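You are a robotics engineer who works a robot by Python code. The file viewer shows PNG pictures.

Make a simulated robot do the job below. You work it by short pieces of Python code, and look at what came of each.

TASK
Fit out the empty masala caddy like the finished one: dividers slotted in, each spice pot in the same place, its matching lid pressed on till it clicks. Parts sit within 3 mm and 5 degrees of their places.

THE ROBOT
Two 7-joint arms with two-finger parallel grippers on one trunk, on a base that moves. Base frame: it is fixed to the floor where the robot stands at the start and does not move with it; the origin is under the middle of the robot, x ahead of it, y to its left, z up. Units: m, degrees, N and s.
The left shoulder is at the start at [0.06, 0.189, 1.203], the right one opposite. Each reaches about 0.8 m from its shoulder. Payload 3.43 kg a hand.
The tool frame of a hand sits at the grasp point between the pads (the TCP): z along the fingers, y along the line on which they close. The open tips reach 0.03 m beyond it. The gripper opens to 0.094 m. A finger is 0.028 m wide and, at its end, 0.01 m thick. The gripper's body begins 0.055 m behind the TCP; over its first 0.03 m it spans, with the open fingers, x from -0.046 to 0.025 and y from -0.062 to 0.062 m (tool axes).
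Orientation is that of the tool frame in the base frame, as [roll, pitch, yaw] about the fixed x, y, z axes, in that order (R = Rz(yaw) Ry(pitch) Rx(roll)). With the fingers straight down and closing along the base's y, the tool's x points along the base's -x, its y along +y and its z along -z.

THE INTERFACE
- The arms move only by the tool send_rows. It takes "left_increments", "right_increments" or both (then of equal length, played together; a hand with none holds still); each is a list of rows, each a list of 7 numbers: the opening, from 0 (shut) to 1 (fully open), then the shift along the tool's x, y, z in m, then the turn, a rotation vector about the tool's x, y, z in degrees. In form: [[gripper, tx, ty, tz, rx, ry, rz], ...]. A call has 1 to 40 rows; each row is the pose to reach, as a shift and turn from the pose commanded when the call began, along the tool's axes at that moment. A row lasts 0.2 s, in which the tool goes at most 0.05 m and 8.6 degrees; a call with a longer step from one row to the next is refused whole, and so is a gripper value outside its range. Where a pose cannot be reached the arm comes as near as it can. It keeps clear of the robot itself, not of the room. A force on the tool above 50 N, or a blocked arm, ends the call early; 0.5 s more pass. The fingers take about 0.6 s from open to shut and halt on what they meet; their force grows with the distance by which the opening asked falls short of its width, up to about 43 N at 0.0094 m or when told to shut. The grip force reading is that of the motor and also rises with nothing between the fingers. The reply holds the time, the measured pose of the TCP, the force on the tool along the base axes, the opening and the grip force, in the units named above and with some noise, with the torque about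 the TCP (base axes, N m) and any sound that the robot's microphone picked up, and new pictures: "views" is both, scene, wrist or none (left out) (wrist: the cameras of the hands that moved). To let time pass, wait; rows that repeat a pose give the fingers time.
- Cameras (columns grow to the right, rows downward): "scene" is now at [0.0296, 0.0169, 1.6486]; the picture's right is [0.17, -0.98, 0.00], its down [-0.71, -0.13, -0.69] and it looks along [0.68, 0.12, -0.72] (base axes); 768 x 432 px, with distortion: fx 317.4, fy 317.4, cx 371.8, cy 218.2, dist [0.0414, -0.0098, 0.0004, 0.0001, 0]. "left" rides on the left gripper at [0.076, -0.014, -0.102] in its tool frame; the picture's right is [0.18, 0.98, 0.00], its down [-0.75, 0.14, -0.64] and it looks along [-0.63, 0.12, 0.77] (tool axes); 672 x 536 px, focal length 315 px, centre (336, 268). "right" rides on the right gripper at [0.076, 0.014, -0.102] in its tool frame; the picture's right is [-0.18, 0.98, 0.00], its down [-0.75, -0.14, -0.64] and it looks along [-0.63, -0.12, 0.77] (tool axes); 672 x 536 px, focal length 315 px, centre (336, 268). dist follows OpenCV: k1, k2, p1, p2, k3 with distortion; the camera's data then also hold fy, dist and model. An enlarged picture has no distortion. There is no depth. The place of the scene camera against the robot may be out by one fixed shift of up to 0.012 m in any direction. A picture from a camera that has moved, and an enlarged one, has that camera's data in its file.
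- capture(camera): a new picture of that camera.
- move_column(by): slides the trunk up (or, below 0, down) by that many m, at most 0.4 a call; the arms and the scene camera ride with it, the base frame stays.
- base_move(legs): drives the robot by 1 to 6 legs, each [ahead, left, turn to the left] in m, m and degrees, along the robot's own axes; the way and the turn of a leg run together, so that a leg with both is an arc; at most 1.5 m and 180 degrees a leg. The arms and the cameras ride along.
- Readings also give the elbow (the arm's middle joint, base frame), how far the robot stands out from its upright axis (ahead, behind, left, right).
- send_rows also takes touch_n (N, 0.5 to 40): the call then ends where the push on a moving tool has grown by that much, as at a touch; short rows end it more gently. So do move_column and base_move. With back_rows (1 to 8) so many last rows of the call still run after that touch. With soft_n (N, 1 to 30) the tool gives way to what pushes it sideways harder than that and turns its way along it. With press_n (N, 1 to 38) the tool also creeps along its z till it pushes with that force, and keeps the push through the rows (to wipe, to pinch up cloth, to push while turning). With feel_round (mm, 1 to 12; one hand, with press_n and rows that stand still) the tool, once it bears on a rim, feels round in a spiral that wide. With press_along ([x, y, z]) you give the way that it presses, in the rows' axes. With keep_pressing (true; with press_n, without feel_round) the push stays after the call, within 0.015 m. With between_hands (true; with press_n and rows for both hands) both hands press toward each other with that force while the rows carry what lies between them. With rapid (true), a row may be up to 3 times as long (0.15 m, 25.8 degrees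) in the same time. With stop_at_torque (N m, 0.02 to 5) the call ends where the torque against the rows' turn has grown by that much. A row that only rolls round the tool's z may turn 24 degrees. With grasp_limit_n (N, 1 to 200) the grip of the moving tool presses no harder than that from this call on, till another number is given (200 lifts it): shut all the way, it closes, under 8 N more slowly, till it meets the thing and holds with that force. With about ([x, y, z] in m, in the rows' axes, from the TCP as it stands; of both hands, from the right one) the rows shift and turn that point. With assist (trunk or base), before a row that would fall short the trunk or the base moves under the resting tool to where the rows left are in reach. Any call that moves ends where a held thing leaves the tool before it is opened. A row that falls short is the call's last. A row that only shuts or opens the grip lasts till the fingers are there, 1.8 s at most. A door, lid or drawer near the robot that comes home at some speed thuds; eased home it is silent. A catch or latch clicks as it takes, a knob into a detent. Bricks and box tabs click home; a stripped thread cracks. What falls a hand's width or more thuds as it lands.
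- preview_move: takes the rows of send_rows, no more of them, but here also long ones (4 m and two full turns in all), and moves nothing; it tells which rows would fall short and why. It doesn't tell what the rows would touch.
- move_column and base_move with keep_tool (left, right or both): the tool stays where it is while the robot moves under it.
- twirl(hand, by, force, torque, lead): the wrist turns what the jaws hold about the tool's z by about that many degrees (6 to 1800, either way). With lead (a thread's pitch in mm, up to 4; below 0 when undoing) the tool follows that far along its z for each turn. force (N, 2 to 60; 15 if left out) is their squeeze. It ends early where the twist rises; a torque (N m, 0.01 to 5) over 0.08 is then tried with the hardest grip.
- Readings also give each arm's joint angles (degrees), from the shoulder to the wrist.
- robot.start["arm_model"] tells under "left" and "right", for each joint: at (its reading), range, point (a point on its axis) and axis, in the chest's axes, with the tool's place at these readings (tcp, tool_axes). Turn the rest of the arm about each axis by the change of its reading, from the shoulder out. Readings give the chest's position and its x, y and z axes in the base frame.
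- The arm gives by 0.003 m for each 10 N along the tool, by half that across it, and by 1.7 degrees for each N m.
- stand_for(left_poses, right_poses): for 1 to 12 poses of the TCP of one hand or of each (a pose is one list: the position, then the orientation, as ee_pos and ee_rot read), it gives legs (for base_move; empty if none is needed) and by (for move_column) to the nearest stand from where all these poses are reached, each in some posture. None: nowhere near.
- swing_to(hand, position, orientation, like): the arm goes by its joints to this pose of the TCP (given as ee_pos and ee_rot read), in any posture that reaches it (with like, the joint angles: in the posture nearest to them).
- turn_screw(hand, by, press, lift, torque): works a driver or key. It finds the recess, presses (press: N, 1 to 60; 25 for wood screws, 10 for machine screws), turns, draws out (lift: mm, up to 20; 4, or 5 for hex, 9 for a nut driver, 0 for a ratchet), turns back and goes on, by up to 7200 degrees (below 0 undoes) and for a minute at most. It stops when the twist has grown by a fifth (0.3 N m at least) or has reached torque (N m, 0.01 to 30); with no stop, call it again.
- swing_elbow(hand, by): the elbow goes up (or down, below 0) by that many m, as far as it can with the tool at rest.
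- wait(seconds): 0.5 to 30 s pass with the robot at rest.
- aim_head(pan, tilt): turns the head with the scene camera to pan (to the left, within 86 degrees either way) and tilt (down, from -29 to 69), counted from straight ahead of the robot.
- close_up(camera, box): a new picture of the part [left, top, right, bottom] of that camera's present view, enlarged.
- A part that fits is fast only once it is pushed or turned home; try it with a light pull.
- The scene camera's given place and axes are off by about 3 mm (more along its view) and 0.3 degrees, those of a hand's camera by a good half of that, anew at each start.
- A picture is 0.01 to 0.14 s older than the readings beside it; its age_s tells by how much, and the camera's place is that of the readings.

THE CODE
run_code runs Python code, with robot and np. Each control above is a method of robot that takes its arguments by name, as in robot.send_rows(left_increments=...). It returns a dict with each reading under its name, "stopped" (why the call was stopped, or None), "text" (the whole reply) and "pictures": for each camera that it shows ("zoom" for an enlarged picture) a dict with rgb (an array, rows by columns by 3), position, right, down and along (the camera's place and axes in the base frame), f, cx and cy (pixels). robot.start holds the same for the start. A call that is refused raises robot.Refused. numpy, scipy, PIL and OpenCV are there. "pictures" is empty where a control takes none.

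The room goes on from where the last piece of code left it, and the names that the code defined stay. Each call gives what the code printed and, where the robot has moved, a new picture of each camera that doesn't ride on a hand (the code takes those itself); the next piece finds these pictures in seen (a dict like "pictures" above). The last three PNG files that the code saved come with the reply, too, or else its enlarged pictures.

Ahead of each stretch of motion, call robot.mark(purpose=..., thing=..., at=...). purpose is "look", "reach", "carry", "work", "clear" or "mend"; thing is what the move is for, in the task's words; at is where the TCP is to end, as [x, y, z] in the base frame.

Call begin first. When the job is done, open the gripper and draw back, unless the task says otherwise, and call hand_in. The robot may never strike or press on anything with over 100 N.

Request:
begin()

```text
The code runs in /workdir/runs/start0.
time_s: 0.0
left_ee_pos: [0.3224, 0.4324, 1.012]
left_ee_rot: [-179.8, -0.1, -180.0]
left_wrist_force: [0.0, 1.0, 0.3]
left_wrist_torque: [0.02, 0.01, 0.0]
left_opening: 0.094
left_grip_force: 0.0
left_joint angles: [43.0, 21.6, 23.6, 105.8, 0.0, 29.1, -43.0]
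left_elbow: [0.2024, 0.3214, 1.4407]
right_ee_pos: [0.3133, -0.1555, 0.9342]
right_ee_rot: [179.9, 0.0, -179.9]
right_wrist_force: [0.3, 0.0, 0.3]
right_wrist_torque: [0.0, 0.0, 0.02]
right_opening: 0.0939
right_grip_force: 0.2
right_joint angles: [-7.3, 22.1, 34.3, 121.9, 0.0, 1.8, 7.3]
right_elbow: [0.266, -0.1625, 1.4077]
trunk travel left (down, up): [-0.775, 0.215]
robot x, y, heading: [-0.0018, 0.0017, -0.1]
stands out: [0.377, 0.23, 0.495, 0.261]
chest position: [0.001, 0.0018, 1.2031]
chest axes: [[1.0, 0.0, -0.0012], [0.0, 1.0, -0.0008], [0.0012, 0.0008, 1.0]]
head pan, tilt: [10.0, 45.9]
at 0 s; pictures: scene
```

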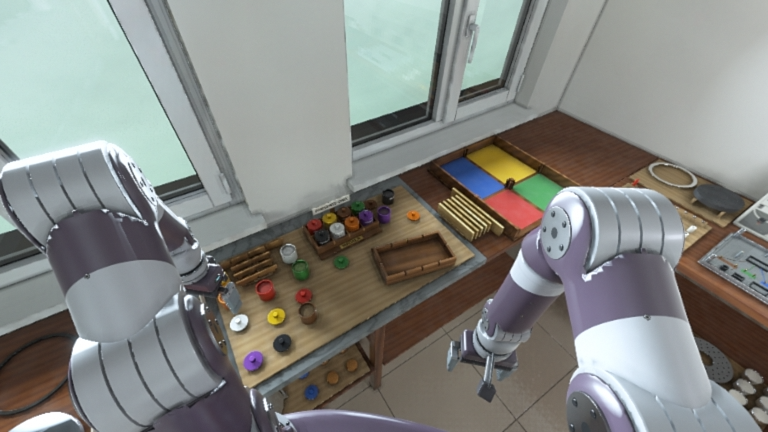

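```python
print(robot.start.keys())
for k,v in robot.start.items():
    if k not in('pictures','text'): print(k,v)
p=robot.start['pictures']['scene']
print({k:v for k,v in p.items() if k!='rgb'})
from PIL import Image
r=robot.close_up(camera='scene',box=[190,160,490,400])
print(r['text'])
z=r['pictures']['zoom']
print({k:v for k,v in z.items() if k!='rgb'}, z['rgb'].shape)
```

```text
dict_keys(['stopped', 'text', 'time_s', 'left_ee_pos', 'left_ee_rot', 'left_wrist_force', 'left_wrist_torque', 'left_opening', 'left_grip_force', 'left_joint angles', 'left_elbow', 'right_ee_pos', 'right_ee_rot', 'right_wrist_force', 'right_wrist_torque', 'right_opening', 'right_grip_force', 'right_joint angles', 'right_elbow', 'trunk travel left (down, up)', 'robot x, y, heading', 'stands out', 'chest position', 'chest axes', 'head pan, tilt', 'pictures', 'arm_model'])
stopped None
time_s 0.0
left_ee_pos [0.3224, 0.4324, 1.012]
left_ee_rot [-179.8, -0.1, -180.0]
left_wrist_force [0.0, 1.0, 0.3]
left_wrist_torque [0.02, 0.01, 0.0]
left_opening 0.094
left_grip_force 0.0
left_joint angles [43.0, 21.6, 23.6, 105.8, 0.0, 29.1, -43.0]
left_elbow [0.2024, 0.3214, 1.4407]
right_ee_pos [0.3133, -0.1555, 0.9342]
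right_ee_rot [179.9, 0.0, -179.9]
right_wrist_force [0.3, 0.0, 0.3]
right_wrist_torque [0.0, 0.0, 0.02]
right_opening 0.0939
right_grip_force 0.2
right_joint angles [-7.3, 22.1, 34.3, 121.9, 0.0, 1.8, 7.3]
right_elbow [0.266, -0.1625, 1.4077]
trunk travel left (down, up) [-0.775, 0.215]
robot x, y, heading [-0.0018, 0.0017, -0.1]
stands out [0.377, 0.23, 0.495, 0.261]
chest position [0.001, 0.0018, 1.2031]
chest axes [[1.0, 0.0, -0.0012], [0.0, 1.0, -0.0008], [0.0012, 0.0008, 1.0]]
head pan, tilt [10.0, 45.9]
arm_model {'left': {'at': [42.98, 21.57, 23.56, 105.76, 0.0, 29.12, -42.97], 'range': [[-129.0, 129.0], [-18.0, 155.0], [-26.0, 95.0], [2.0, 147.0], [-164.0, 164.0], [-115.0, 55.0], [-172.0, 172.0]], 'point': [[0.0587, 0.1879, -0.0994], [0.0586, 0.1878, 0.0006], [0.1011, 0.2275, 0.1484], [0.2012, 0.3208, 0.236], [0.2543, 0.3702, 0.1774], [0.3199, 0.4313, 0.0168], [0.32, 0.4314, -0.0532]], 'axis': [[-0.0012, -0.0008, 1.0], [-0.6817, 0.7316, -0.0002], [-0.6817, 0.7316, -0.0002], [-0.6817, 0.7316, -0.0002], [-0.357, -0.3324, 0.8729], [-0.6817, 0.7316, -0.0002], [-0.0011, -0.0008, 1.0]], 'slides': [False, False, False, False, False, False, False], 'tcp': [0.3202, 0.4315, -0.1882], 'tool_axes': [[-1.0, -0.0001, -0.0011], [-0.0001, 1.0, 0.0008], [0.0011, 0.0008, -1.0]]}, 'right': {'at': [-7.33, 22.1, 34.25, 121.86, -0.02, 1.79, 7.34], 'range': [[-129.0, 129.0], [-18.0, 155.0], [-26.0, 95.0], [2.0, 147.0], [-164.0, 164.0], [-115.0, 55.0], [-172.0, 172.0]], 'point': [[0.0587, -0.1898, -0.0997], [0.0586, -0.1898, 0.0003], [0.1176, -0.1823, 0.1475], [0.2677, -0.1631, 0.2068], [0.3049, -0.1582, 0.1214], [0.3108, -0.1574, -0.0624], [0.3109, -0.1573, -0.1324]], 'axis': [[0.0012, 0.0008, -1.0], [-0.1276, 0.9918, 0.0007], [-0.1276, 0.9918, 0.0007], [-0.1276, 0.9918, 0.0007], [0.0322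, 0.0048, -0.9995], [-0.1278, 0.9918, 0.0007], [0.0012, 0.0008, -1.0]], 'slides': [False, False, False, False, False, False, False], 'tcp': [0.311, -0.1572, -0.2674], 'tool_axes': [[-1.0, 0.0, -0.0012], [0.0, 1.0, 0.0008], [0.0012, 0.0008, -1.0]]}}
{'position': array([0.0296, 0.0169, 1.6486]), 'right': array([ 1.742e-01, -9.847e-01,  6.000e-04]), 'down': array([-0.7079, -0.1257, -0.695 ]), 'along': array([ 0.6845,  0.1206, -0.719 ]), 'f': 317.4, 'cx': 371.8, 'cy': 218.2, 'fy': 317.4, 'dist': array([ 0.0414, -0.0098,  0.0004,  0.0001,  0.    ]), 'model': 'radial', 'age_s': 0.05}
1.83 times; it has an f, cx and cy of its own
{'position': array([0.0296, 0.0169, 1.6486]), 'right': array([ 1.742e-01, -9.847e-01,  6.000e-04]), 'down': array([-0.7079, -0.1257, -0.695 ]), 'along': array([ 0.6845,  0.1206, -0.719 ]), 'f': 581.7, 'cx': 440.8, 'cy': 106.4, 'age_s': 0.05} (435, 768, 3)
at 0 s; pictures: 002_zoom.png
```

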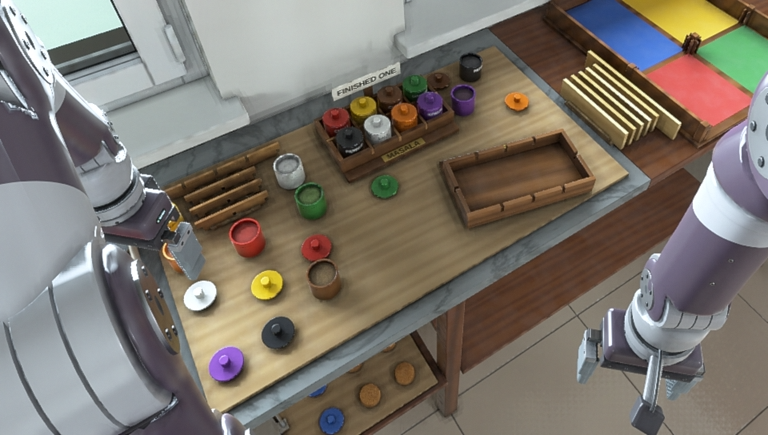

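```python
Z={}
for n,b in dict(a=[295,180,425,270],b=[360,215,470,295],c=[205,230,335,320]).items():
    r=robot.close_up(camera='scene',box=b); Z[n]=r['pictures']['zoom']; print(r['text'])
```

```text
4.84 times; it has an f, cx and cy of its own
5.45 times; it has an f, cx and cy of its own
4.85 times; it has an f, cx and cy of its own
at 0 s; pictures: 003_zoom.png, 004_zoom.png, 005_zoom.png
```

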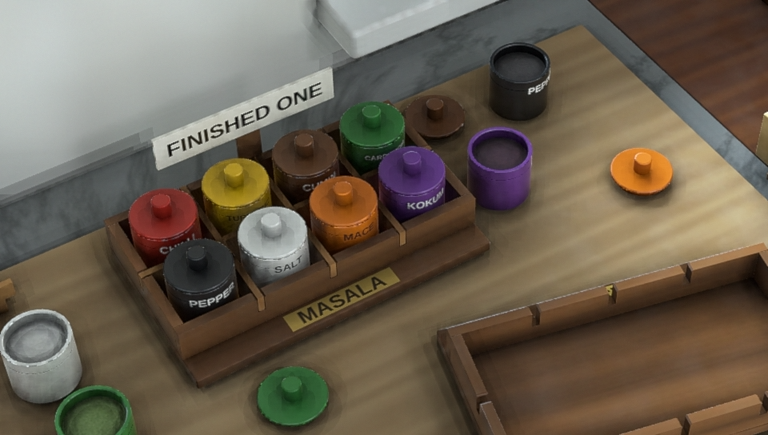

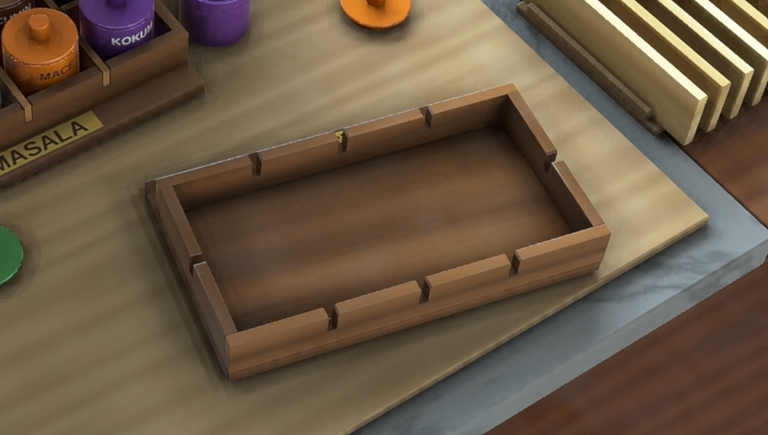

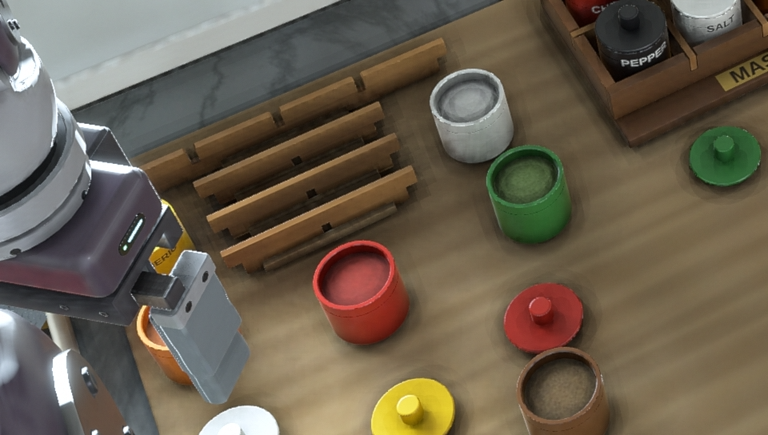

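```python
C={}
for c in ['left','right']:
    r=robot.capture(camera=c); C[c]=r['pictures'][c]
    print({k:v for k,v in C[c].items() if k!='rgb'})
    Image.fromarray(C[c]['rgb']).save(f'{c}0.png')
r=robot.close_up(camera='scene',box=[215,270,345,385]); Z['d']=r['pictures']['zoom']
Image.fromarray(Z['d']['rgb']).save('d.png')
```

```text
{'position': array([0.2463, 0.4193, 1.1152]), 'right': array([-1.848e-01,  9.828e-01,  7.000e-04]), 'down': array([0.7544, 0.1413, 0.641 ]), 'along': array([ 0.6299,  0.119 , -0.7676]), 'f': 315.4, 'cx': 336.0, 'cy': 268.0, 'age_s': 0.022}
{'position': array([ 0.2357, -0.1406,  1.0362]), 'right': array([ 1.842e-01,  9.829e-01, -7.000e-04]), 'down': array([ 0.754 , -0.1409,  0.6417]), 'along': array([ 0.6306, -0.1186, -0.767 ]), 'f': 315.4, 'cx': 336.0, 'cy': 268.0, 'age_s': 0.021}
at 0 s; pictures: left0.png, right0.png, d.png
```

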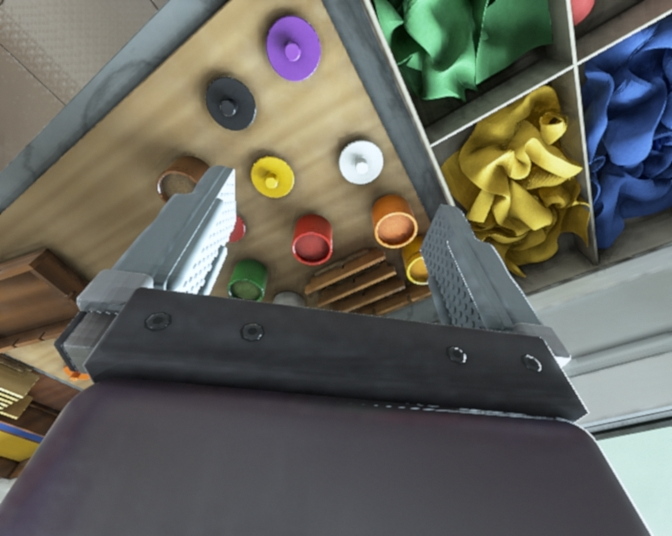

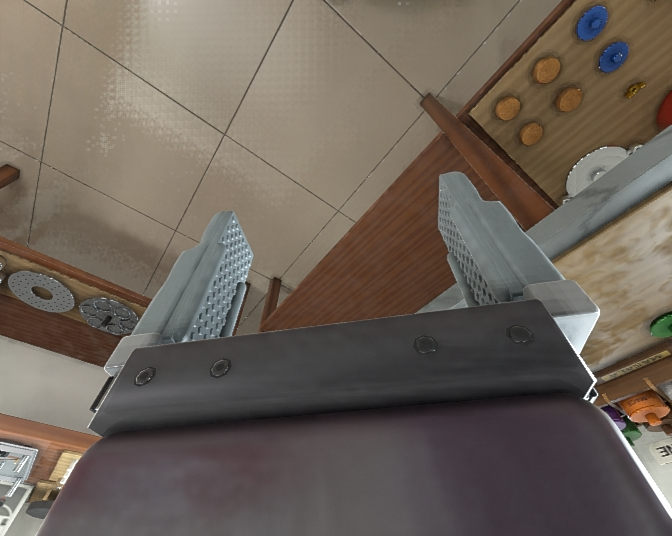

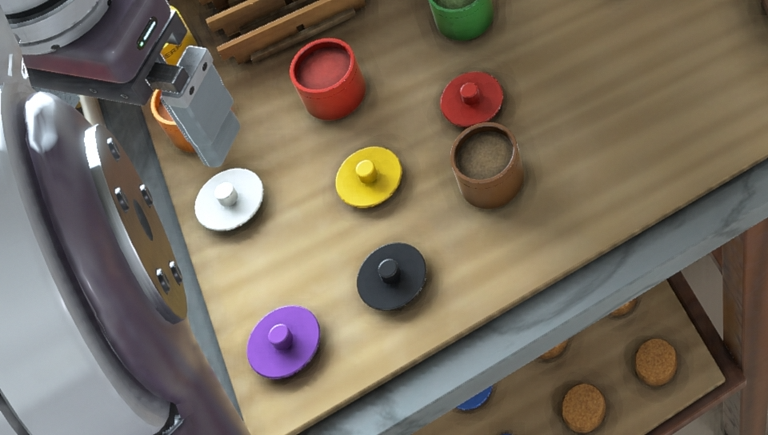

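```python
import cv2
from scipy.spatial.transform import Rotation as Rot
from scipy.optimize import least_squares
np.set_printoptions(precision=4,suppress=True,linewidth=150)
def ray(p,u,v):
    x=(u-p['cx'])/p['f']; y=(v-p['cy'])/p.get('fy',p['f'])
    if 'dist' in p and p['dist'] is not None:
        pts=cv2.undistortPoints(np.array([[[x,y]]],float),np.eye(3),np.array(p['dist'],float)); x,y=pts[0,0]
    d=np.array(p['right'])*x+np.array(p['down'])*y+np.array(p['along'])
    return np.array(p['position'],float),d/np.linalg.norm(d)
def onz(p,u,v,z):
    o,d=ray(p,u,v); return o+d*(z-o[2])/d[2]
def proj(p,X):
    X=np.atleast_2d(X)-np.array(p['position'])
    x=X@np.array(p['right']);y=X@np.array(p['down']);w=X@np.array(p['along'])
    x=x/w;y=y/w
    if 'dist' in p and p['dist'] is not None:
        k1,k2,p1,p2,k3=p['dist']; r2=x*x+y*y; s=1+k1*r2+k2*r2*r2+k3*r2**3
        x,y=x*s+2*p1*x*y+p2*(r2+2*x*x), y*s+p1*(r2+2*y*y)+2*p2*x*y
    return np.stack([x*p['f']+p['cx'],y*p.get('fy',p['f'])+p['cy']],-1)
def tri(obs):
    A=np.zeros((3,3));b=np.zeros(3);rs=[]
    for p,u,v in obs:
        o,d=ray(p,u,v);M=np.eye(3)-np.outer(d,d);A+=M;b+=M@o;rs.append((o,M))
    X=np.linalg.solve(A,b)
    return X,[float(np.linalg.norm(M@(X-o))) for o,M in rs]
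L0=C['left']
for n,(a,b) in dict(purple=((279,333),(292,50)),black=((387,267),(227,107)),yellow=((366,168),(271,181)),white=((224,191),(360,166))).items():
    print(n,tri([(Z['d'],*a),(L0,*b)]))
print('redpot',tri([(Z['d'],323,64),(L0,313,248)]))
r=robot.close_up(camera='left',box=[150,0,450,320]); L0z=r['pictures']['zoom']
r=robot.close_up(camera='left',box=[280,200,440,320]); L0z2=r['pictures']['zoom']
```

```text
purple (array([0.2884, 0.3855, 0.7819]), [0.00542678335798185, 0.005426783357981827])
black (array([0.3467, 0.3282, 0.7788]), [0.005429231018405486, 0.005429231018405363])
yellow (array([0.4207, 0.3746, 0.7706]), [0.005919798020153016, 0.005919798020152952])
white (array([0.3796, 0.4699, 0.7814]), [0.005583559193185855, 0.00558355919318588])
redpot (array([0.4964, 0.4369, 0.7842]), [0.00527963271884732, 0.005279632718847263])
at 0 s; pictures: 009_zoom.png, 010_zoom.png
```

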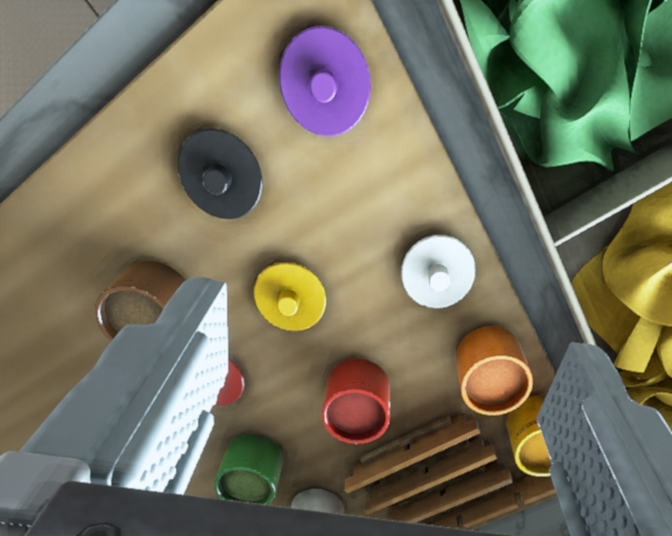

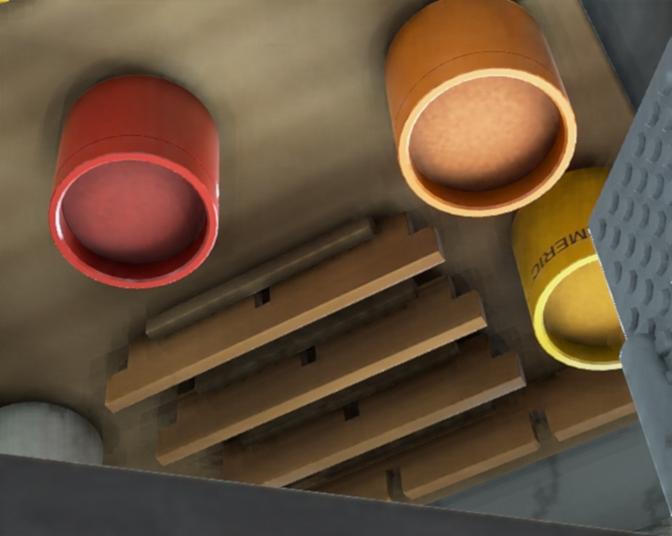

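```python
from PIL import ImageDraw
def ortho(p,z,xr,yr,res=0.001,grid=0.05,name=None,T=None):
    # image: up=+x, left=+y  (T: optional 2D frame (ox,oy,yaw))
    xs=np.arange(xr[1],xr[0],-res); ys=np.arange(yr[1],yr[0],-res)
    X,Y=np.meshgrid(xs,ys,indexing='ij')
    if T is not None:
        c,s=np.cos(np.radians(T[2])),np.sin(np.radians(T[2]))
        X,Y=T[0]+c*X-s*Y,T[1]+s*X+c*Y
    P=np.stack([X.ravel(),Y.ravel(),np.full(X.size,z)],-1)
    uv=proj(p,P).reshape(X.shape+(2,)).astype(np.float32)
    im=cv2.remap(np.ascontiguousarray(p['rgb']),uv[...,0],uv[...,1],cv2.INTER_CUBIC)
    I=Image.fromarray(im);d=ImageDraw.Draw(I)
    if grid:
        for g in np.arange(np.ceil(xr[0]/grid)*grid,xr[1],grid):
            v=(xr[1]-g)/res; d.line([(0,v),(8,v)],fill=(255,255,0)); d.text((10,v-5),f'{g:.3f}',fill=(255,255,0))
            for h in np.arange(np.ceil(yr[0]/grid)*grid,yr[1],grid):
                u=(yr[1]-h)/res; d.line([(u-2,v),(u+2,v)],fill=(0,255,255));d.line([(u,v-2),(u,v+2)],fill=(0,255,255))
        for h in np.arange(np.ceil(yr[0]/grid)*grid,yr[1],grid):
            u=(yr[1]-h)/res; d.text((u-12,2),f'{h:.3f}',fill=(255,255,0))
    if name: I.save(name)
    return I
r=robot.close_up(camera='scene',box=[190,160,490,400]); Z['all']=r['pictures']['zoom']
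ortho(Z['all'],0.75,(0.2,1.05),(-0.35,0.7),name='top.png')
```

```text
at 0 s; pictures: top.png
```

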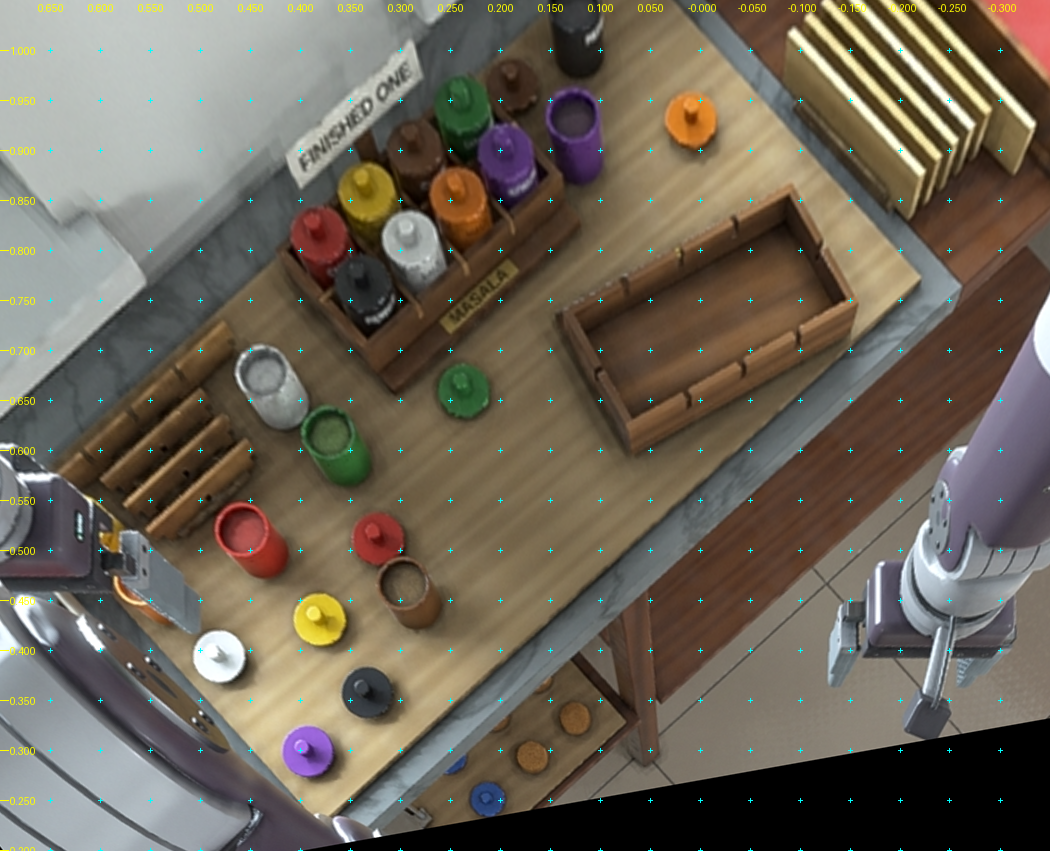

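```python
r=robot.close_up(camera='right',box=[300,0,672,300]); R0z=r['pictures']['zoom']
r=robot.close_up(camera='scene',box=[250,300,480,432]); Z['leg']=r['pictures']['zoom']
r=robot.close_up(camera='right',box=[330,0,490,60]); R0z2=r['pictures']['zoom']
```

```text
at 0 s; pictures: 012_zoom.png, 013_zoom.png, 014_zoom.png
```

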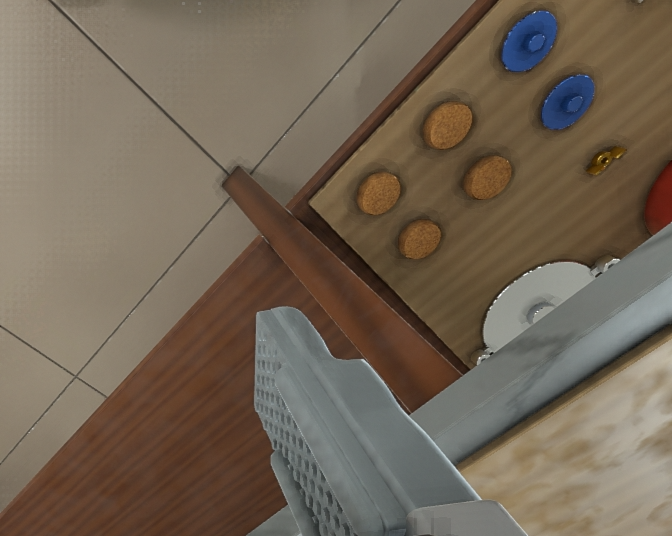

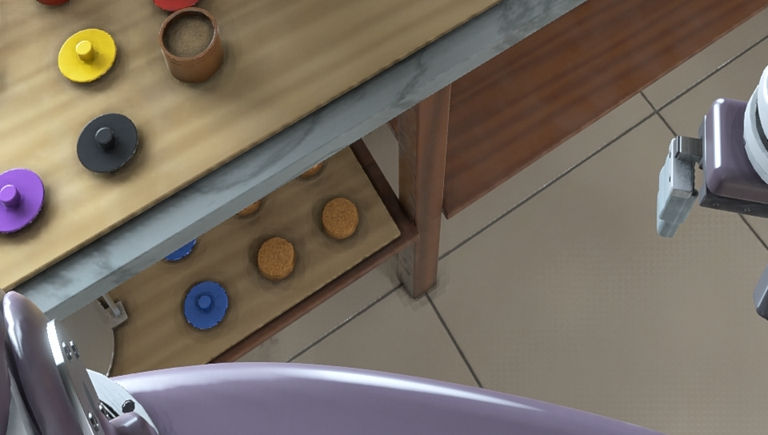

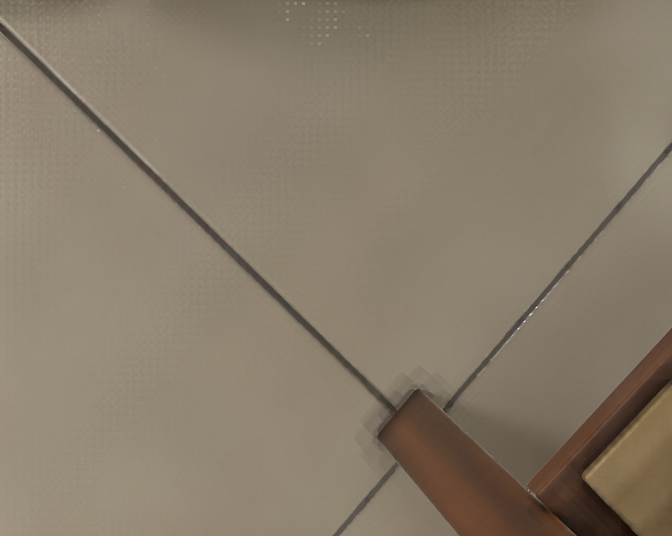

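```python
A=Z['all']
print('leg foot',onz(R0z2,376,435,0),onz(R0z2,415,389,0),onz(Z['leg'],416,298,0),onz(Z['leg'],437,287,0))
print('shelf board corner',tri([(R0z,309,203),(Z['leg'],400,234)]))
print('shadow',onz(R0z2,300,0,0),onz(R0z2,500,0,0),onz(R0z2,60,0,0))
c1=onz(Z['d'],258,446,0.75);c2=onz(Z['b'],708,217,0.75);c3=onz(Z['a'],582,27,0.75)
print(c1,c2,c3)
e1=onz(Z['d'],300,425,0.75); e2=c2
ang=np.degrees(np.arctan2(*(e1-e2)[[1,0]]))-90; print(ang)
TA=ang
def nt(X): 
    c,s=np.cos(np.radians(TA)),np.sin(np.radians(TA)); return np.array([c*X[0]+s*X[1],-s*X[0]+c*X[1],X[2]])
print('leg',nt(onz(R0z2,376,435,0)),nt(onz(R0z2,415,389,0)))
print('table edge',nt(onz(Z['d'],450,390,0.74)),nt(onz(Z['d'],700,235,0.74)))
items={'pot_red':(Z['c'],356,273,.79),'pot_white':(Z['c'],467,98,.79),'pot_green':(Z['c'],526,176,.79),'pot_brown':(Z['c'],560,383,.79),
'pot_purple':(Z['a'],499,151,.79),'pot_black':(Z['a'],520,64,.79),'pot_orange':(L0z2,486,142,.79),'pot_yellow':(L0z2,595,312,.79),
'lid_purple':(Z['d'],279,333,.77),'lid_black':(Z['d'],387,267,.77),'lid_yellow':(Z['d'],366,168,.77),'lid_white':(Z['d'],224,191,.77),'lid_red':(Z['d'],469,90,.77),
'lid_green':(Z['a'],291,384,.77),'lid_brown':(Z['a'],435,103,.77),'lid_orange':(Z['a'],643,158,.77),
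'long':(Z['c'],275,115,.78),'s1':(Z['c'],288,143,.78),'s3':(Z['c'],318,211,.78),
'cadFL':(Z['b'],228,335,.785),'cadFR':(Z['b'],610,230,.785),'cadBR':(Z['b'],513,84,.785),'cadBL':(Z['b'],157,180,.785)}
for k,v in items.items(): print(k,onz(*v),nt(onz(*v)))
```

```text
leg foot [0.505  0.0617 0.    ] [0.4805 0.0889 0.    ] [0.4952 0.0845 0.    ] [0.5146 0.0575 0.    ]
shelf board corner (array([0.4651, 0.1013, 0.3203]), [0.0046873866787621645, 0.004687386678762073])
shadow [0.2579 0.0213 0.    ] [0.2799 0.1384 0.    ] [ 0.2316 -0.1193  0.    ]
[0.2301 0.3792 0.75  ] [ 0.7708 -0.2212  0.75  ] [1.1021 0.0765 0.75  ]
42.157592492012554
leg [ 0.4158 -0.2932  0.    ] [ 0.4159 -0.2566  0.    ]
table edge [0.3933 0.0018 0.74  ] [ 0.3966 -0.2072  0.74  ]
pot_red [0.4991 0.4367 0.79  ] [ 0.6631 -0.0113  0.79  ]
pot_white [0.6473 0.4171 0.79  ] [ 0.7598 -0.1253  0.79  ]
pot_green [0.5906 0.3541 0.79  ] [ 0.6755 -0.1339  0.79  ]
pot_brown [0.4481 0.2836 0.79  ] [ 0.5225 -0.0905  0.79  ]
pot_purple [0.8915 0.1218 0.79  ] [ 0.7426 -0.5081  0.79  ]
pot_black [0.9974 0.1198 0.79  ] [ 0.8198 -0.5806  0.79  ]
pot_orange [0.4403 0.5302 0.79  ] [0.6823 0.0975 0.79  ]
pot_yellow [0.4961 0.5844 0.79  ] [0.76   0.1002 0.79  ]
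lid_purple [0.2973 0.389  0.77  ] [0.4814 0.0888 0.77  ]
lid_black [0.3557 0.3312 0.77  ] [0.486  0.0068 0.77  ]
lid_yellow [0.4274 0.3762 0.77  ] [ 0.5694 -0.008   0.77  ]
lid_white [0.3903 0.4764 0.77  ] [0.6091 0.0912 0.77  ]
lid_red [0.5075 0.3194 0.77  ] [ 0.5905 -0.1039  0.77  ]
lid_green [0.6545 0.2343 0.77  ] [ 0.6424 -0.2656  0.77  ]
lid_brown [0.9588 0.1855 0.77  ] [ 0.8353 -0.506   0.77  ]
lid_orange [0.924  0.0084 0.77  ] [ 0.6906 -0.614   0.77  ]
long [0.6163 0.5501 0.78  ] [ 0.8261 -0.0058  0.78  ]
s1 [0.5949 0.5304 0.78  ] [ 0.797  -0.0061  0.78  ]
s3 [0.5454 0.4861 0.78  ] [ 0.7306 -0.0057  0.78  ]
cadFL [0.6034 0.0707 0.785 ] [ 0.4948 -0.3526  0.785 ]
cadFR [ 0.721  -0.1516  0.785 ] [ 0.4327 -0.5963  0.785 ]
cadBR [ 0.8332 -0.0887  0.785 ] [ 0.5581 -0.6249  0.785 ]
cadBL [0.7109 0.1319 0.785 ] [ 0.6155 -0.3794  0.785 ]
at 0 s; pictures: none, as the robot has not moved
```

```python
import pickle,os
def tiles(cam,u0,v0,u1,v1,w=128,h=72,ov=0.25):
    out=[]
    nu=max(1,int(np.ceil((u1-u0-w)/(w*(1-ov))))+1); nv=max(1,int(np.ceil((v1-v0-h)/(h*(1-ov))))+1)
    for v in np.linspace(v0,v1-h,nv):
        for u in np.linspace(u0,u1-w,nu):
            out.append(robot.close_up(camera=cam,box=[int(u),int(v),int(u)+w,int(v)+h])['pictures']['zoom'])
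    return out
T0=tiles('scene',190,140,500,390)
print(len(T0))
RH=Rot.from_euler('xyz',[180,0,180],degrees=True)
def Rpsi(psi): return Rot.from_euler('z',psi,degrees=True)*RH
def W(n,t,z):
    c,s=np.cos(np.radians(TA)),np.sin(np.radians(TA)); return np.array([c*n-s*t,s*n+c*t,z])
def pose(X,psi): return [float(x) for x in X]+[float(a) for a in Rpsi(psi).as_euler('xyz',degrees=True)]
for name,ps in dict(
  long=[pose(W(.826,-.006,.795),TA-90)],
  long_cad=[pose(W(.826,-.006,.795),TA-90),pose(W(.525,-.49,.795),TA-103),pose(W(.76,.1,.8),TA),pose(W(.48,-.58,.8),TA)],
  all=[pose(W(.826,-.006,.795),TA-90),pose(W(.525,-.49,.795),TA-103),pose(W(.76,.1,.8),TA),pose(W(.82,-.58,.8),TA),pose(W(.835,-.506,.79),TA)]).items():
    r=robot.stand_for(left_poses=ps); print(name,r['text'])
r=robot.close_up(camera='scene',box=[150,170,310,280]); Z['sillL']=r['pictures']['zoom']
r=robot.close_up(camera='scene',box=[330,120,490,230]); Z['sillR']=r['pictures']['zoom']
Image.fromarray(Z['sillL']['rgb']).save('a.png');Image.fromarray(Z['sillR']['rgb']).save('b.png')
```

```text
15
long legs: [[0.15, 0.15, 0.0]]
by: -0.1
long_cad legs: [[0.225, 0.0, 0.0]]
by: -0.1
all legs: None
by: None
at 0 s; pictures: scene, a.png, b.png
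```

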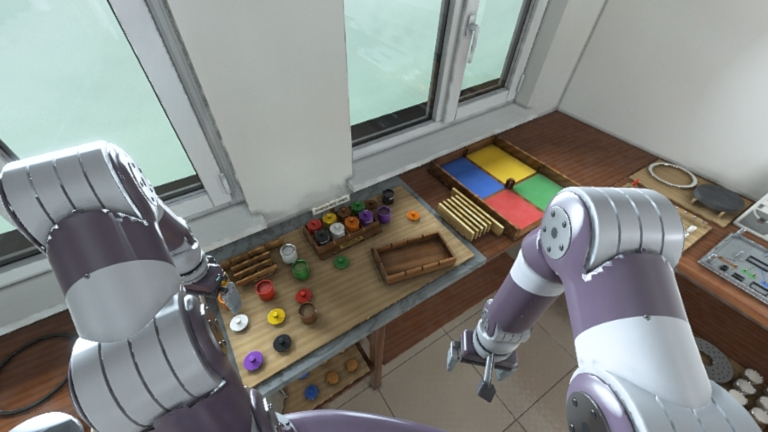

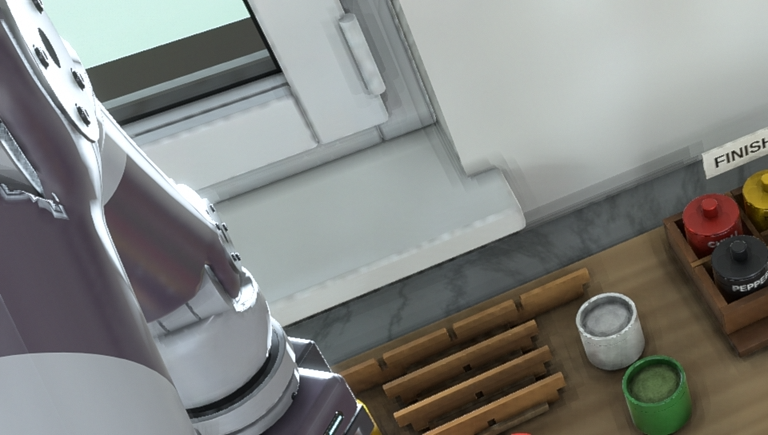

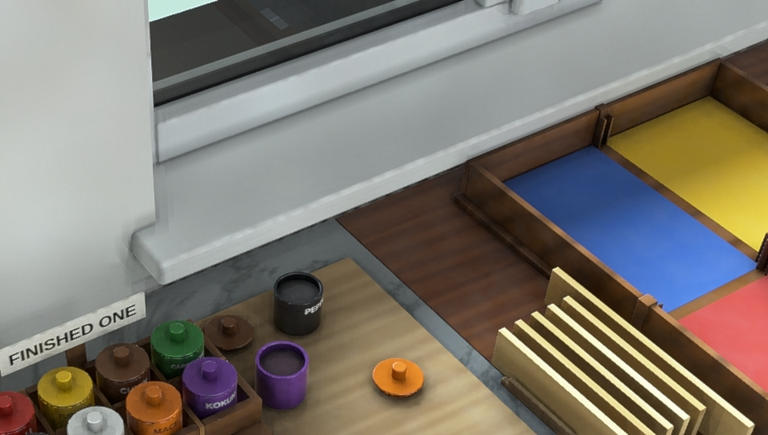

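```python
for i in range(5):
    r=robot.capture(camera='left'); p=r['pictures']['left']; print(p['position'],p['right'],p['down'],p['along'])
print(r.keys(), r['text'])
r=robot.preview_move(left_increments=[[0.3,0,0,0,0,0,48]]); print(r)
am=robot.start['arm_model']['left']
P=np.array(am['point']);print(np.linalg.norm(np.diff(P,axis=0),axis=1), np.linalg.norm(P[5]-P[3]))
print('wall',nt(onz(Z['sillL'],600,197,.74)),nt(onz(Z['sillL'],690,168,.74)),nt(onz(Z['sillR'],130,290,.74)))
for z in (.76,.78,.8,.82,.85): print(z,nt(onz(Z['sillL'],467,176,z)),nt(onz(Z['sillL'],516,205,z)),nt(onz(Z['sillR'],155,224,z)),nt(onz(Z['sillR'],162,262,z)))
```

```text
[0.2463 0.4193 1.1152] [-0.1848  0.9828  0.0007] [0.7544 0.1413 0.641 ] [ 0.6299  0.119  -0.7676]
[0.2463 0.4193 1.1152] [-0.1848  0.9828  0.0007] [0.7544 0.1413 0.641 ] [ 0.6299  0.119  -0.7676]
[0.2463 0.4193 1.1152] [-0.1848  0.9828  0.0007] [0.7544 0.1413 0.641 ] [ 0.6299  0.119  -0.7676]
[0.2463 0.4193 1.1152] [-0.1848  0.9828  0.0007] [0.7544 0.1413 0.641 ] [ 0.6299  0.119  -0.7676]
[0.2463 0.4193 1.1152] [-0.1848  0.9828  0.0007] [0.7544 0.1413 0.641 ] [ 0.6299  0.119  -0.7676]
dict_keys(['stopped', 'text', 'taken', 'pictures']) taken
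{'stopped': None, 'text': 'every row is in reach', 'every row is in reach': '', 'pictures': {}}
[0.1    0.1588 0.1625 0.0932 0.1839 0.07  ] 0.27266936021489474
wall [ 0.9489 -0.1838  0.74  ] [ 0.9388 -0.277   0.74  ] [ 0.9619 -0.4588  0.74  ]
0.76 [ 1.0261 -0.079   0.76  ] [ 0.9618 -0.1069  0.76  ] [ 1.0243 -0.5265  0.76  ] [ 0.9632 -0.5004  0.76  ]
0.78 [ 1.0037 -0.0773  0.78  ] [ 0.9409 -0.1047  0.78  ] [ 1.002  -0.5148  0.78  ] [ 0.9422 -0.4893  0.78  ]
0.8 [ 0.9814 -0.0757  0.8   ] [ 0.92   -0.1024  0.8   ] [ 0.9797 -0.5031  0.8   ] [ 0.9213 -0.4782  0.8   ]
0.82 [ 0.959  -0.0741  0.82  ] [ 0.8991 -0.1002  0.82  ] [ 0.9574 -0.4914  0.82  ] [ 0.9004 -0.4671  0.82  ]
0.85 [ 0.9255 -0.0717  0.85  ] [ 0.8678 -0.0968  0.85  ] [ 0.9239 -0.4739  0.85  ] [ 0.869  -0.4504  0.85  ]
at 0 s; pictures: scene
```

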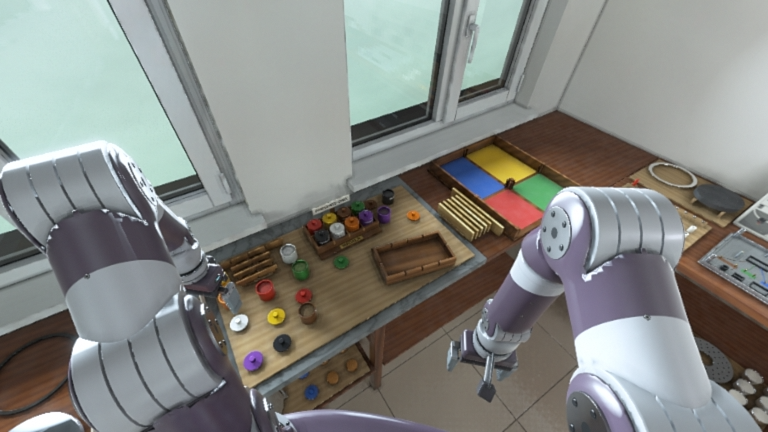

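```python
MP=np.array([0.076,-0.014,-0.102])
_M=np.array([[0.1845,0.9828,0.0],[-0.7542,0.1411,-0.6413],[-0.6302,0.1188,0.7673]]).T
MR=Rot.from_matrix(_M)   # camera -> tool (nominal)
LOG=[];PICS={}
def camR(p): return Rot.from_matrix(np.array([p['right'],p['down'],p['along']],float).T)
def tool_of(p):
    R=camR(p)*MR.inv(); return np.array(p['position'])-R.apply(MP),R
def now():
    p=robot.capture(camera='left')['pictures']['left']; return tool_of(p)
def psi_of(R):
    x=-R.apply([1,0,0]); return np.degrees(np.arctan2(x[1],x[0]))
ST=dict(g=1.0,psi=0.0)
def cur_psi(R):
    a=psi_of(R); return a+360*np.round((ST['psi']-a)/360)
def plan(wps,v=0.04,w=7.5,blend=0.04,acc=0.012,vend=None,start=None,hold=0):
    """wps: list of (pos, psi, grip[, vmax on the leg to it]); vertical tool; returns rows"""
    p0,R0=start if start is not None else now()
    ps0=cur_psi(R0)
    Q=[np.r_[p0,ps0,ST['g']]]; V=[]
    for wp in wps:
        Q.append(np.r_[wp[0],Q[-1][3] if wp[1] is None else wp[1],Q[-1][4] if wp[2] is None else wp[2]]); V.append(wp[3] if len(wp)>3 else v)
    Q=np.array(Q); k=v/w
    def L(a,b): return max(np.linalg.norm(b[:3]-a[:3]),abs(b[3]-a[3])*k,1e-6)
    pts=[Q[0]];vs=[V[0]]
    def line(a,b,vv):
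        n=max(1,int(L(a,b)/0.0005))
        for s in np.linspace(0,1,n+1)[1:]: pts.append(a+(b-a)*s);vs.append(vv)
    last=Q[0]
    for i in range(1,len(Q)-1):
        bl=blend[i-1] if hasattr(blend,'__len__') else blend
        l1,l2=L(Q[i-1],Q[i]),L(Q[i],Q[i+1])
        a=Q[i]+(Q[i-1]-Q[i])*min(bl/l1,0.5); b=Q[i]+(Q[i+1]-Q[i])*min(bl/l2,0.5)
        line(last,a,V[i-1])
        for s in np.linspace(0,1,80)[1:]: pts.append((1-s)**2*a+2*s*(1-s)*Q[i]+s*s*b); vs.append(V[i-1]+(V[i]-V[i-1])*s)
        last=b
    line(last,Q[-1],V[-1])
    pts=np.array(pts);vs=np.array(vs,float)
    ds=np.array([L(a,b) for a,b in zip(pts[:-1],pts[1:])])
    vs[0]=0.001;vs[-1]=0.001 if vend is None else vend
    for i in range(1,len(vs)): vs[i]=min(vs[i],np.sqrt(vs[i-1]**2+2*acc*ds[i-1]))
    for i in range(len(vs)-2,-1,-1): vs[i]=min(vs[i],np.sqrt(vs[i+1]**2+2*acc*ds[i]))
    t=np.r_[0,np.cumsum(2*ds/(vs[:-1]+vs[1:]))]
    n=max(1,int(np.ceil(t[-1])))
    S=np.array([np.interp(np.linspace(0,t[-1],n+1)[1:],t,pts[:,j]) for j in range(5)]).T
    rows=[];prev=np.zeros(3)
    tilt0=(R0*Rpsi(ps0).inv()).as_rotvec()
    for i,s in enumerate(S):
        f=min(1,(i+1)/max(1,min(n,4)))
        R=Rot.from_rotvec(tilt0*(1-f))*Rpsi(s[3])
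        rv=(R0.inv()*R).as_rotvec(degrees=True)
        m=np.linalg.norm(rv)
        if m>90:
            alt=rv*(1-360/m)
            if np.linalg.norm(alt-prev)<np.linalg.norm(rv-prev): rv=alt
        prev=rv
        rows.append([float(np.clip(s[4],0,1))]+[float(x) for x in R0.inv().apply(s[:3]-p0)]+[float(x) for x in rv])
    rows+= [rows[-1]]*hold
    return rows,S[-1]
def report(r,short=False):
    p,R=now(); ST['psi']=cur_psi(R)
    LOG.append((r.get('left_ee_pos'),r.get('left_ee_rot'),p,R))
    extra=[l for l in r['text'].split('\n') if not l.startswith(('left_','right_','time_s','trunk','robot x','stands','chest','head pan'))]
    tl=(R*Rpsi(ST['psi']).inv()).as_rotvec(degrees=True)
    print(f"t={r['time_s']} stop={r['stopped']} tcp={p} nt={nt(p)} psi={ST['psi']:.2f} tilt={tl[:2].round(2)} F={r['left_wrist_force']} T={r['left_wrist_torque']} open={r['left_opening']} gf={r['left_grip_force']}",extra)
    if not short: print('   J',r['left_joint angles'],'chest',r['chest position'])
    return r
def go(wps,v=0.04,w=7.5,blend=0.04,acc=0.012,hold=0,vend=None,check=True,**kw):
    rows,end=plan(wps,v,w,blend,acc,vend,hold=hold)
    assert len(rows)<=40,len(rows)
    if check:
        pv=robot.preview_move(left_increments=rows)
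        if 'every row is in reach' not in pv['text']: print('PREVIEW',pv['text']); raise RuntimeError('out of reach')
    r=robot.send_rows(left_increments=rows,**kw)
    ST['g']=end[4];ST['psi']=end[3]
    report(r); return r
def snap(name=None,cam='left'):
    p=robot.capture(camera=cam)['pictures'][cam]
    if name: PICS[name]=p; Image.fromarray(p['rgb']).save(name+'.png')
    return p
def zoom(cam,box,name=None,save=True):
    p=robot.close_up(camera=cam,box=[int(round(b)) for b in box])['pictures']['zoom']
    if name:
        PICS[name]=p
        if save: Image.fromarray(p['rgb']).save(name+'.png')
    return p
TL0=tiles('left',140,0,460,320,w=134,h=107)
print(now()[0])
robot.mark(purpose='reach',thing='long divider',at=[0.29,0.47,1.06])
r=go([([0.29,0.47,1.06],-38,0.26)])
snap('h1');
```

```text
[0.3222 0.4334 1.0132]
t=3.1 stop=None tcp=[0.2872 0.4685 1.0615] nt=[0.5273 0.1545 1.0615] psi=-38.00 tilt=[-0.21  0.08] F=[0.8, 0.2, -0.6] T=[0.0, 0.02, -0.03] open=0.0246 gf=0.1 ["left joints allow a turn about the tool's z of: [80.0, -260.0]"]
   J [50.9, 16.7, 20.1, 105.9, 0.1, 37.3, -89.0] chest [0.0008, 0.0018, 1.2031]
at 3 s; pictures: scene, h1.png
```

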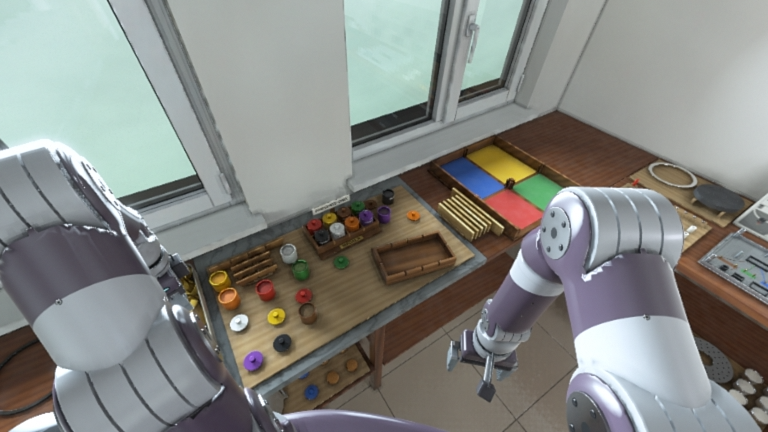

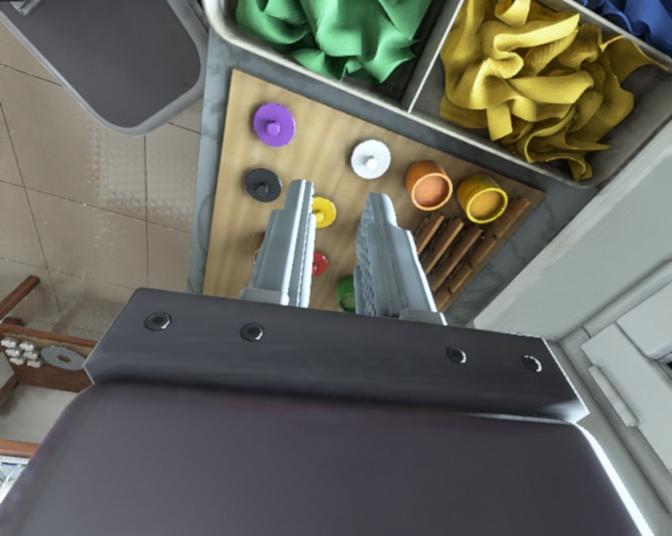

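```python
print(r['text'])
h=PICS['h1']
b=zoom('left',[0,0,240,190],'base')
TL1=tiles('left',200,50,560,320,w=134,h=107)
T1=tiles('scene',150,200,350,390)
zoom('scene',[195,240,305,330],'s1_left')
zoom('left',[395,140,555,310],'h1_rack')
for z in (0.1,0.2,0.3):
    print(z,[onz(h,u,v,z)[:2] for u,v in [(0,22),(50,72),(100,122),(125,134),(150,130),(195,98),(206,70),(200,30)]])
```

```text
time_s: 3.1
left_ee_pos: [0.2886, 0.469, 1.0619]
left_ee_rot: [-179.8, -0.1, 142.0]
left_wrist_force: [0.8, 0.2, -0.6]
left_wrist_torque: [0.0, 0.02, -0.03]
left_opening: 0.0246
left_grip_force: 0.1
left_joint angles: [50.9, 16.7, 20.1, 105.9, 0.1, 37.3, -89.0]
left_elbow: [0.1663, 0.3208, 1.4599]
right_ee_pos: [0.3132, -0.1554, 0.934]
right_ee_rot: [-180.0, 0.0, -179.9]
right_wrist_force: [1.2, 0.4, -0.6]
right_wrist_torque: [0.01, 0.03, -0.02]
right_opening: 0.0939
right_grip_force: 0.0
right_joint angles: [-7.4, 22.1, 34.3, 121.7, -1.1, 1.9, 8.5]
right_elbow: [0.266, -0.1625, 1.4077]
left joints allow a turn about the tool's z of: [80.0, -260.0]
trunk travel left (down, up): [-0.775, 0.215]
robot x, y, heading: [-0.0018, 0.0017, -0.1]
stands out: [0.363, 0.23, 0.526, 0.261]
chest position: [0.0008, 0.0018, 1.2031]
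chest axes: [[1.0, 0.0, -0.001], [0.0, 1.0, -0.0008], [0.001, 0.0008, 1.0]]
head pan, tilt: [10.0, 45.9]
0.1 [array([-0.1626, -0.3118]), array([-0.0302, -0.3049]), array([ 0.1275, -0.2967]), array([ 0.1893, -0.2568]), array([ 0.2178, -0.1746]), array([0.2144, 0.0208]), array([0.1741, 0.101 ]), array([0.096 , 0.1507])]
0.2 [array([-0.1267, -0.235 ]), array([-0.0067, -0.2288]), array([ 0.1361, -0.2213]), array([ 0.1921, -0.1852]), array([ 0.2179, -0.1107]), array([0.2148, 0.0663]), array([0.1783, 0.1389]), array([0.1075, 0.184 ])]
0.3 [array([-0.0908, -0.1583]), array([ 0.0167, -0.1527]), array([ 0.1447, -0.146 ]), array([ 0.1949, -0.1136]), array([ 0.218 , -0.0469]), array([0.2153, 0.1118]), array([0.1825, 0.1769]), array([0.1191, 0.2173])]
at 3 s; pictures: base.png, s1_left.png, h1_rack.png
```

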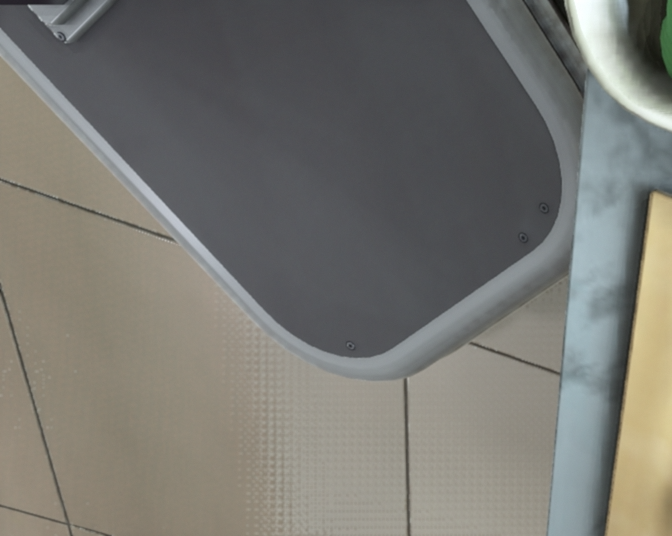

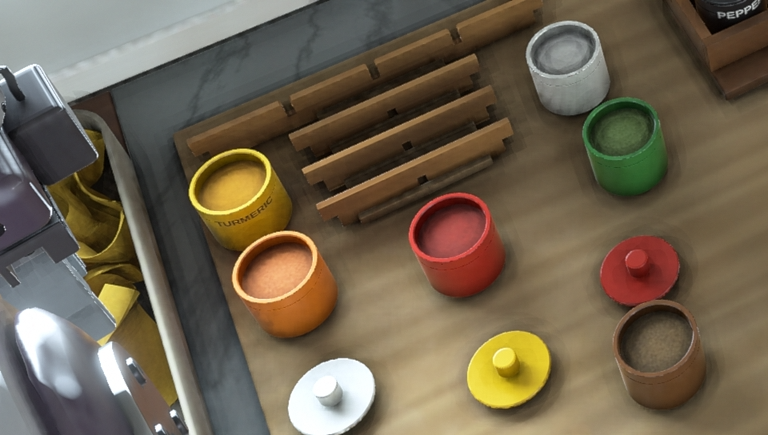

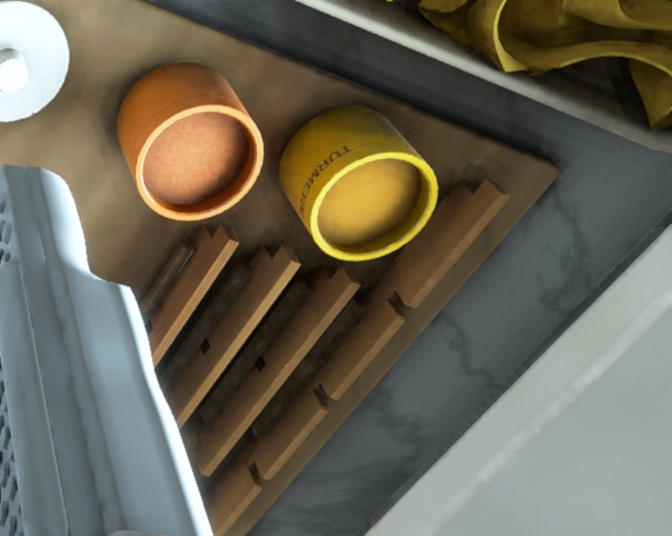

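```python
p=robot.capture(camera='right')['pictures']['right']; print({k:v for k,v in p.items() if k!='rgb'})
print({k:v for k,v in h.items() if k!='rgb'})
Rr=Rot.from_euler('xyz',r['left_ee_rot'],degrees=True)
print(Rr.inv().apply(h['position']-np.array(r['left_ee_pos'])), (Rr.inv()*camR(h)*MR.inv()).as_rotvec(degrees=True))
Rr=Rot.from_euler('xyz',robot.start['left_ee_rot'],degrees=True)
print(Rr.inv().apply(L0['position']-np.array(robot.start['left_ee_pos'])), (Rr.inv()*camR(L0)*MR.inv()).as_rotvec(degrees=True))
# bin rim: line seen from two cameras
s1=PICS['s1_left']
for z in (0.78,0.82,0.86,0.9): print(z,nt(onz(s1,150,260,z)),nt(onz(h,400,112,z)),nt(onz(h,480,146,z)),nt(onz(L0,432,146,z)))
for n,(a,b,c) in dict(purple=((279,333),(292,50),(274,129)),black=((387,267),(227,107),(260,190)),white=((224,191),(360,166),(370,164))).items():
    print(n,tri([(L0,*b),(h,*c)]))
print('base side',[onz(b_,u,v,z)[:2] for b_ in [PICS['base']] for (u,v,z) in [(568,272,0.05),(568,272,0.1),(570,60,0.1),(555,0,0.05),(490,0,0.24)]])
```

```text
{'position': array([ 0.2357, -0.1404,  1.0361]), 'right': array([ 0.1842,  0.9829, -0.0017]), 'down': array([ 0.7547, -0.1404,  0.641 ]), 'along': array([ 0.6298, -0.1193, -0.7675]), 'f': 315.4, 'cx': 336.0, 'cy': 268.0, 'age_s': 0.019}
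{'position': array([0.2188, 0.5046, 1.1635]), 'right': array([ 0.4597,  0.888 , -0.0036]), 'down': array([ 0.6821, -0.3506,  0.6417]), 'along': array([ 0.5686, -0.2975, -0.767 ]), 'f': 315.4, 'cx': 336.0, 'cy': 268.0, 'age_s': 0.021}
[ 0.0771 -0.0153 -0.1014] [ 0.0155 -0.1711  0.0033]
[ 0.0763 -0.0135 -0.103 ] [-0.2182 -0.0742 -0.0165]
0.78 [0.748  0.1601 0.78  ] [0.5992 0.1649 0.78  ] [0.7064 0.165  0.78  ] [0.6135 0.172  0.78  ]
0.82 [0.7151 0.1524 0.82  ] [0.5889 0.1714 0.82  ] [0.685  0.1715 0.82  ] [0.5957 0.1689 0.82  ]
0.86 [0.6822 0.1447 0.86  ] [0.5787 0.1779 0.86  ] [0.6635 0.178  0.86  ] [0.5778 0.1657 0.86  ]
0.9 [0.6492 0.137  0.9   ] [0.5684 0.1844 0.9   ] [0.6421 0.1845 0.9   ] [0.56   0.1625 0.9   ]
purple (array([0.2844, 0.3868, 0.7746]), [0.000298703328616912, 0.0002987033286168618])
black (array([0.3381, 0.3311, 0.7855]), [0.0010968089052818678, 0.0010968089052816974])
white (array([0.3747, 0.4706, 0.777 ]), [0.0005879925109737886, 0.0005879925109739187])
base side [array([0.2238, 0.022 ]), array([0.2236, 0.0437]), array([0.0865, 0.172 ]), array([0.0388, 0.1754]), array([0.0457, 0.1854])]
at 3 s; pictures: none, as the robot has not moved
```

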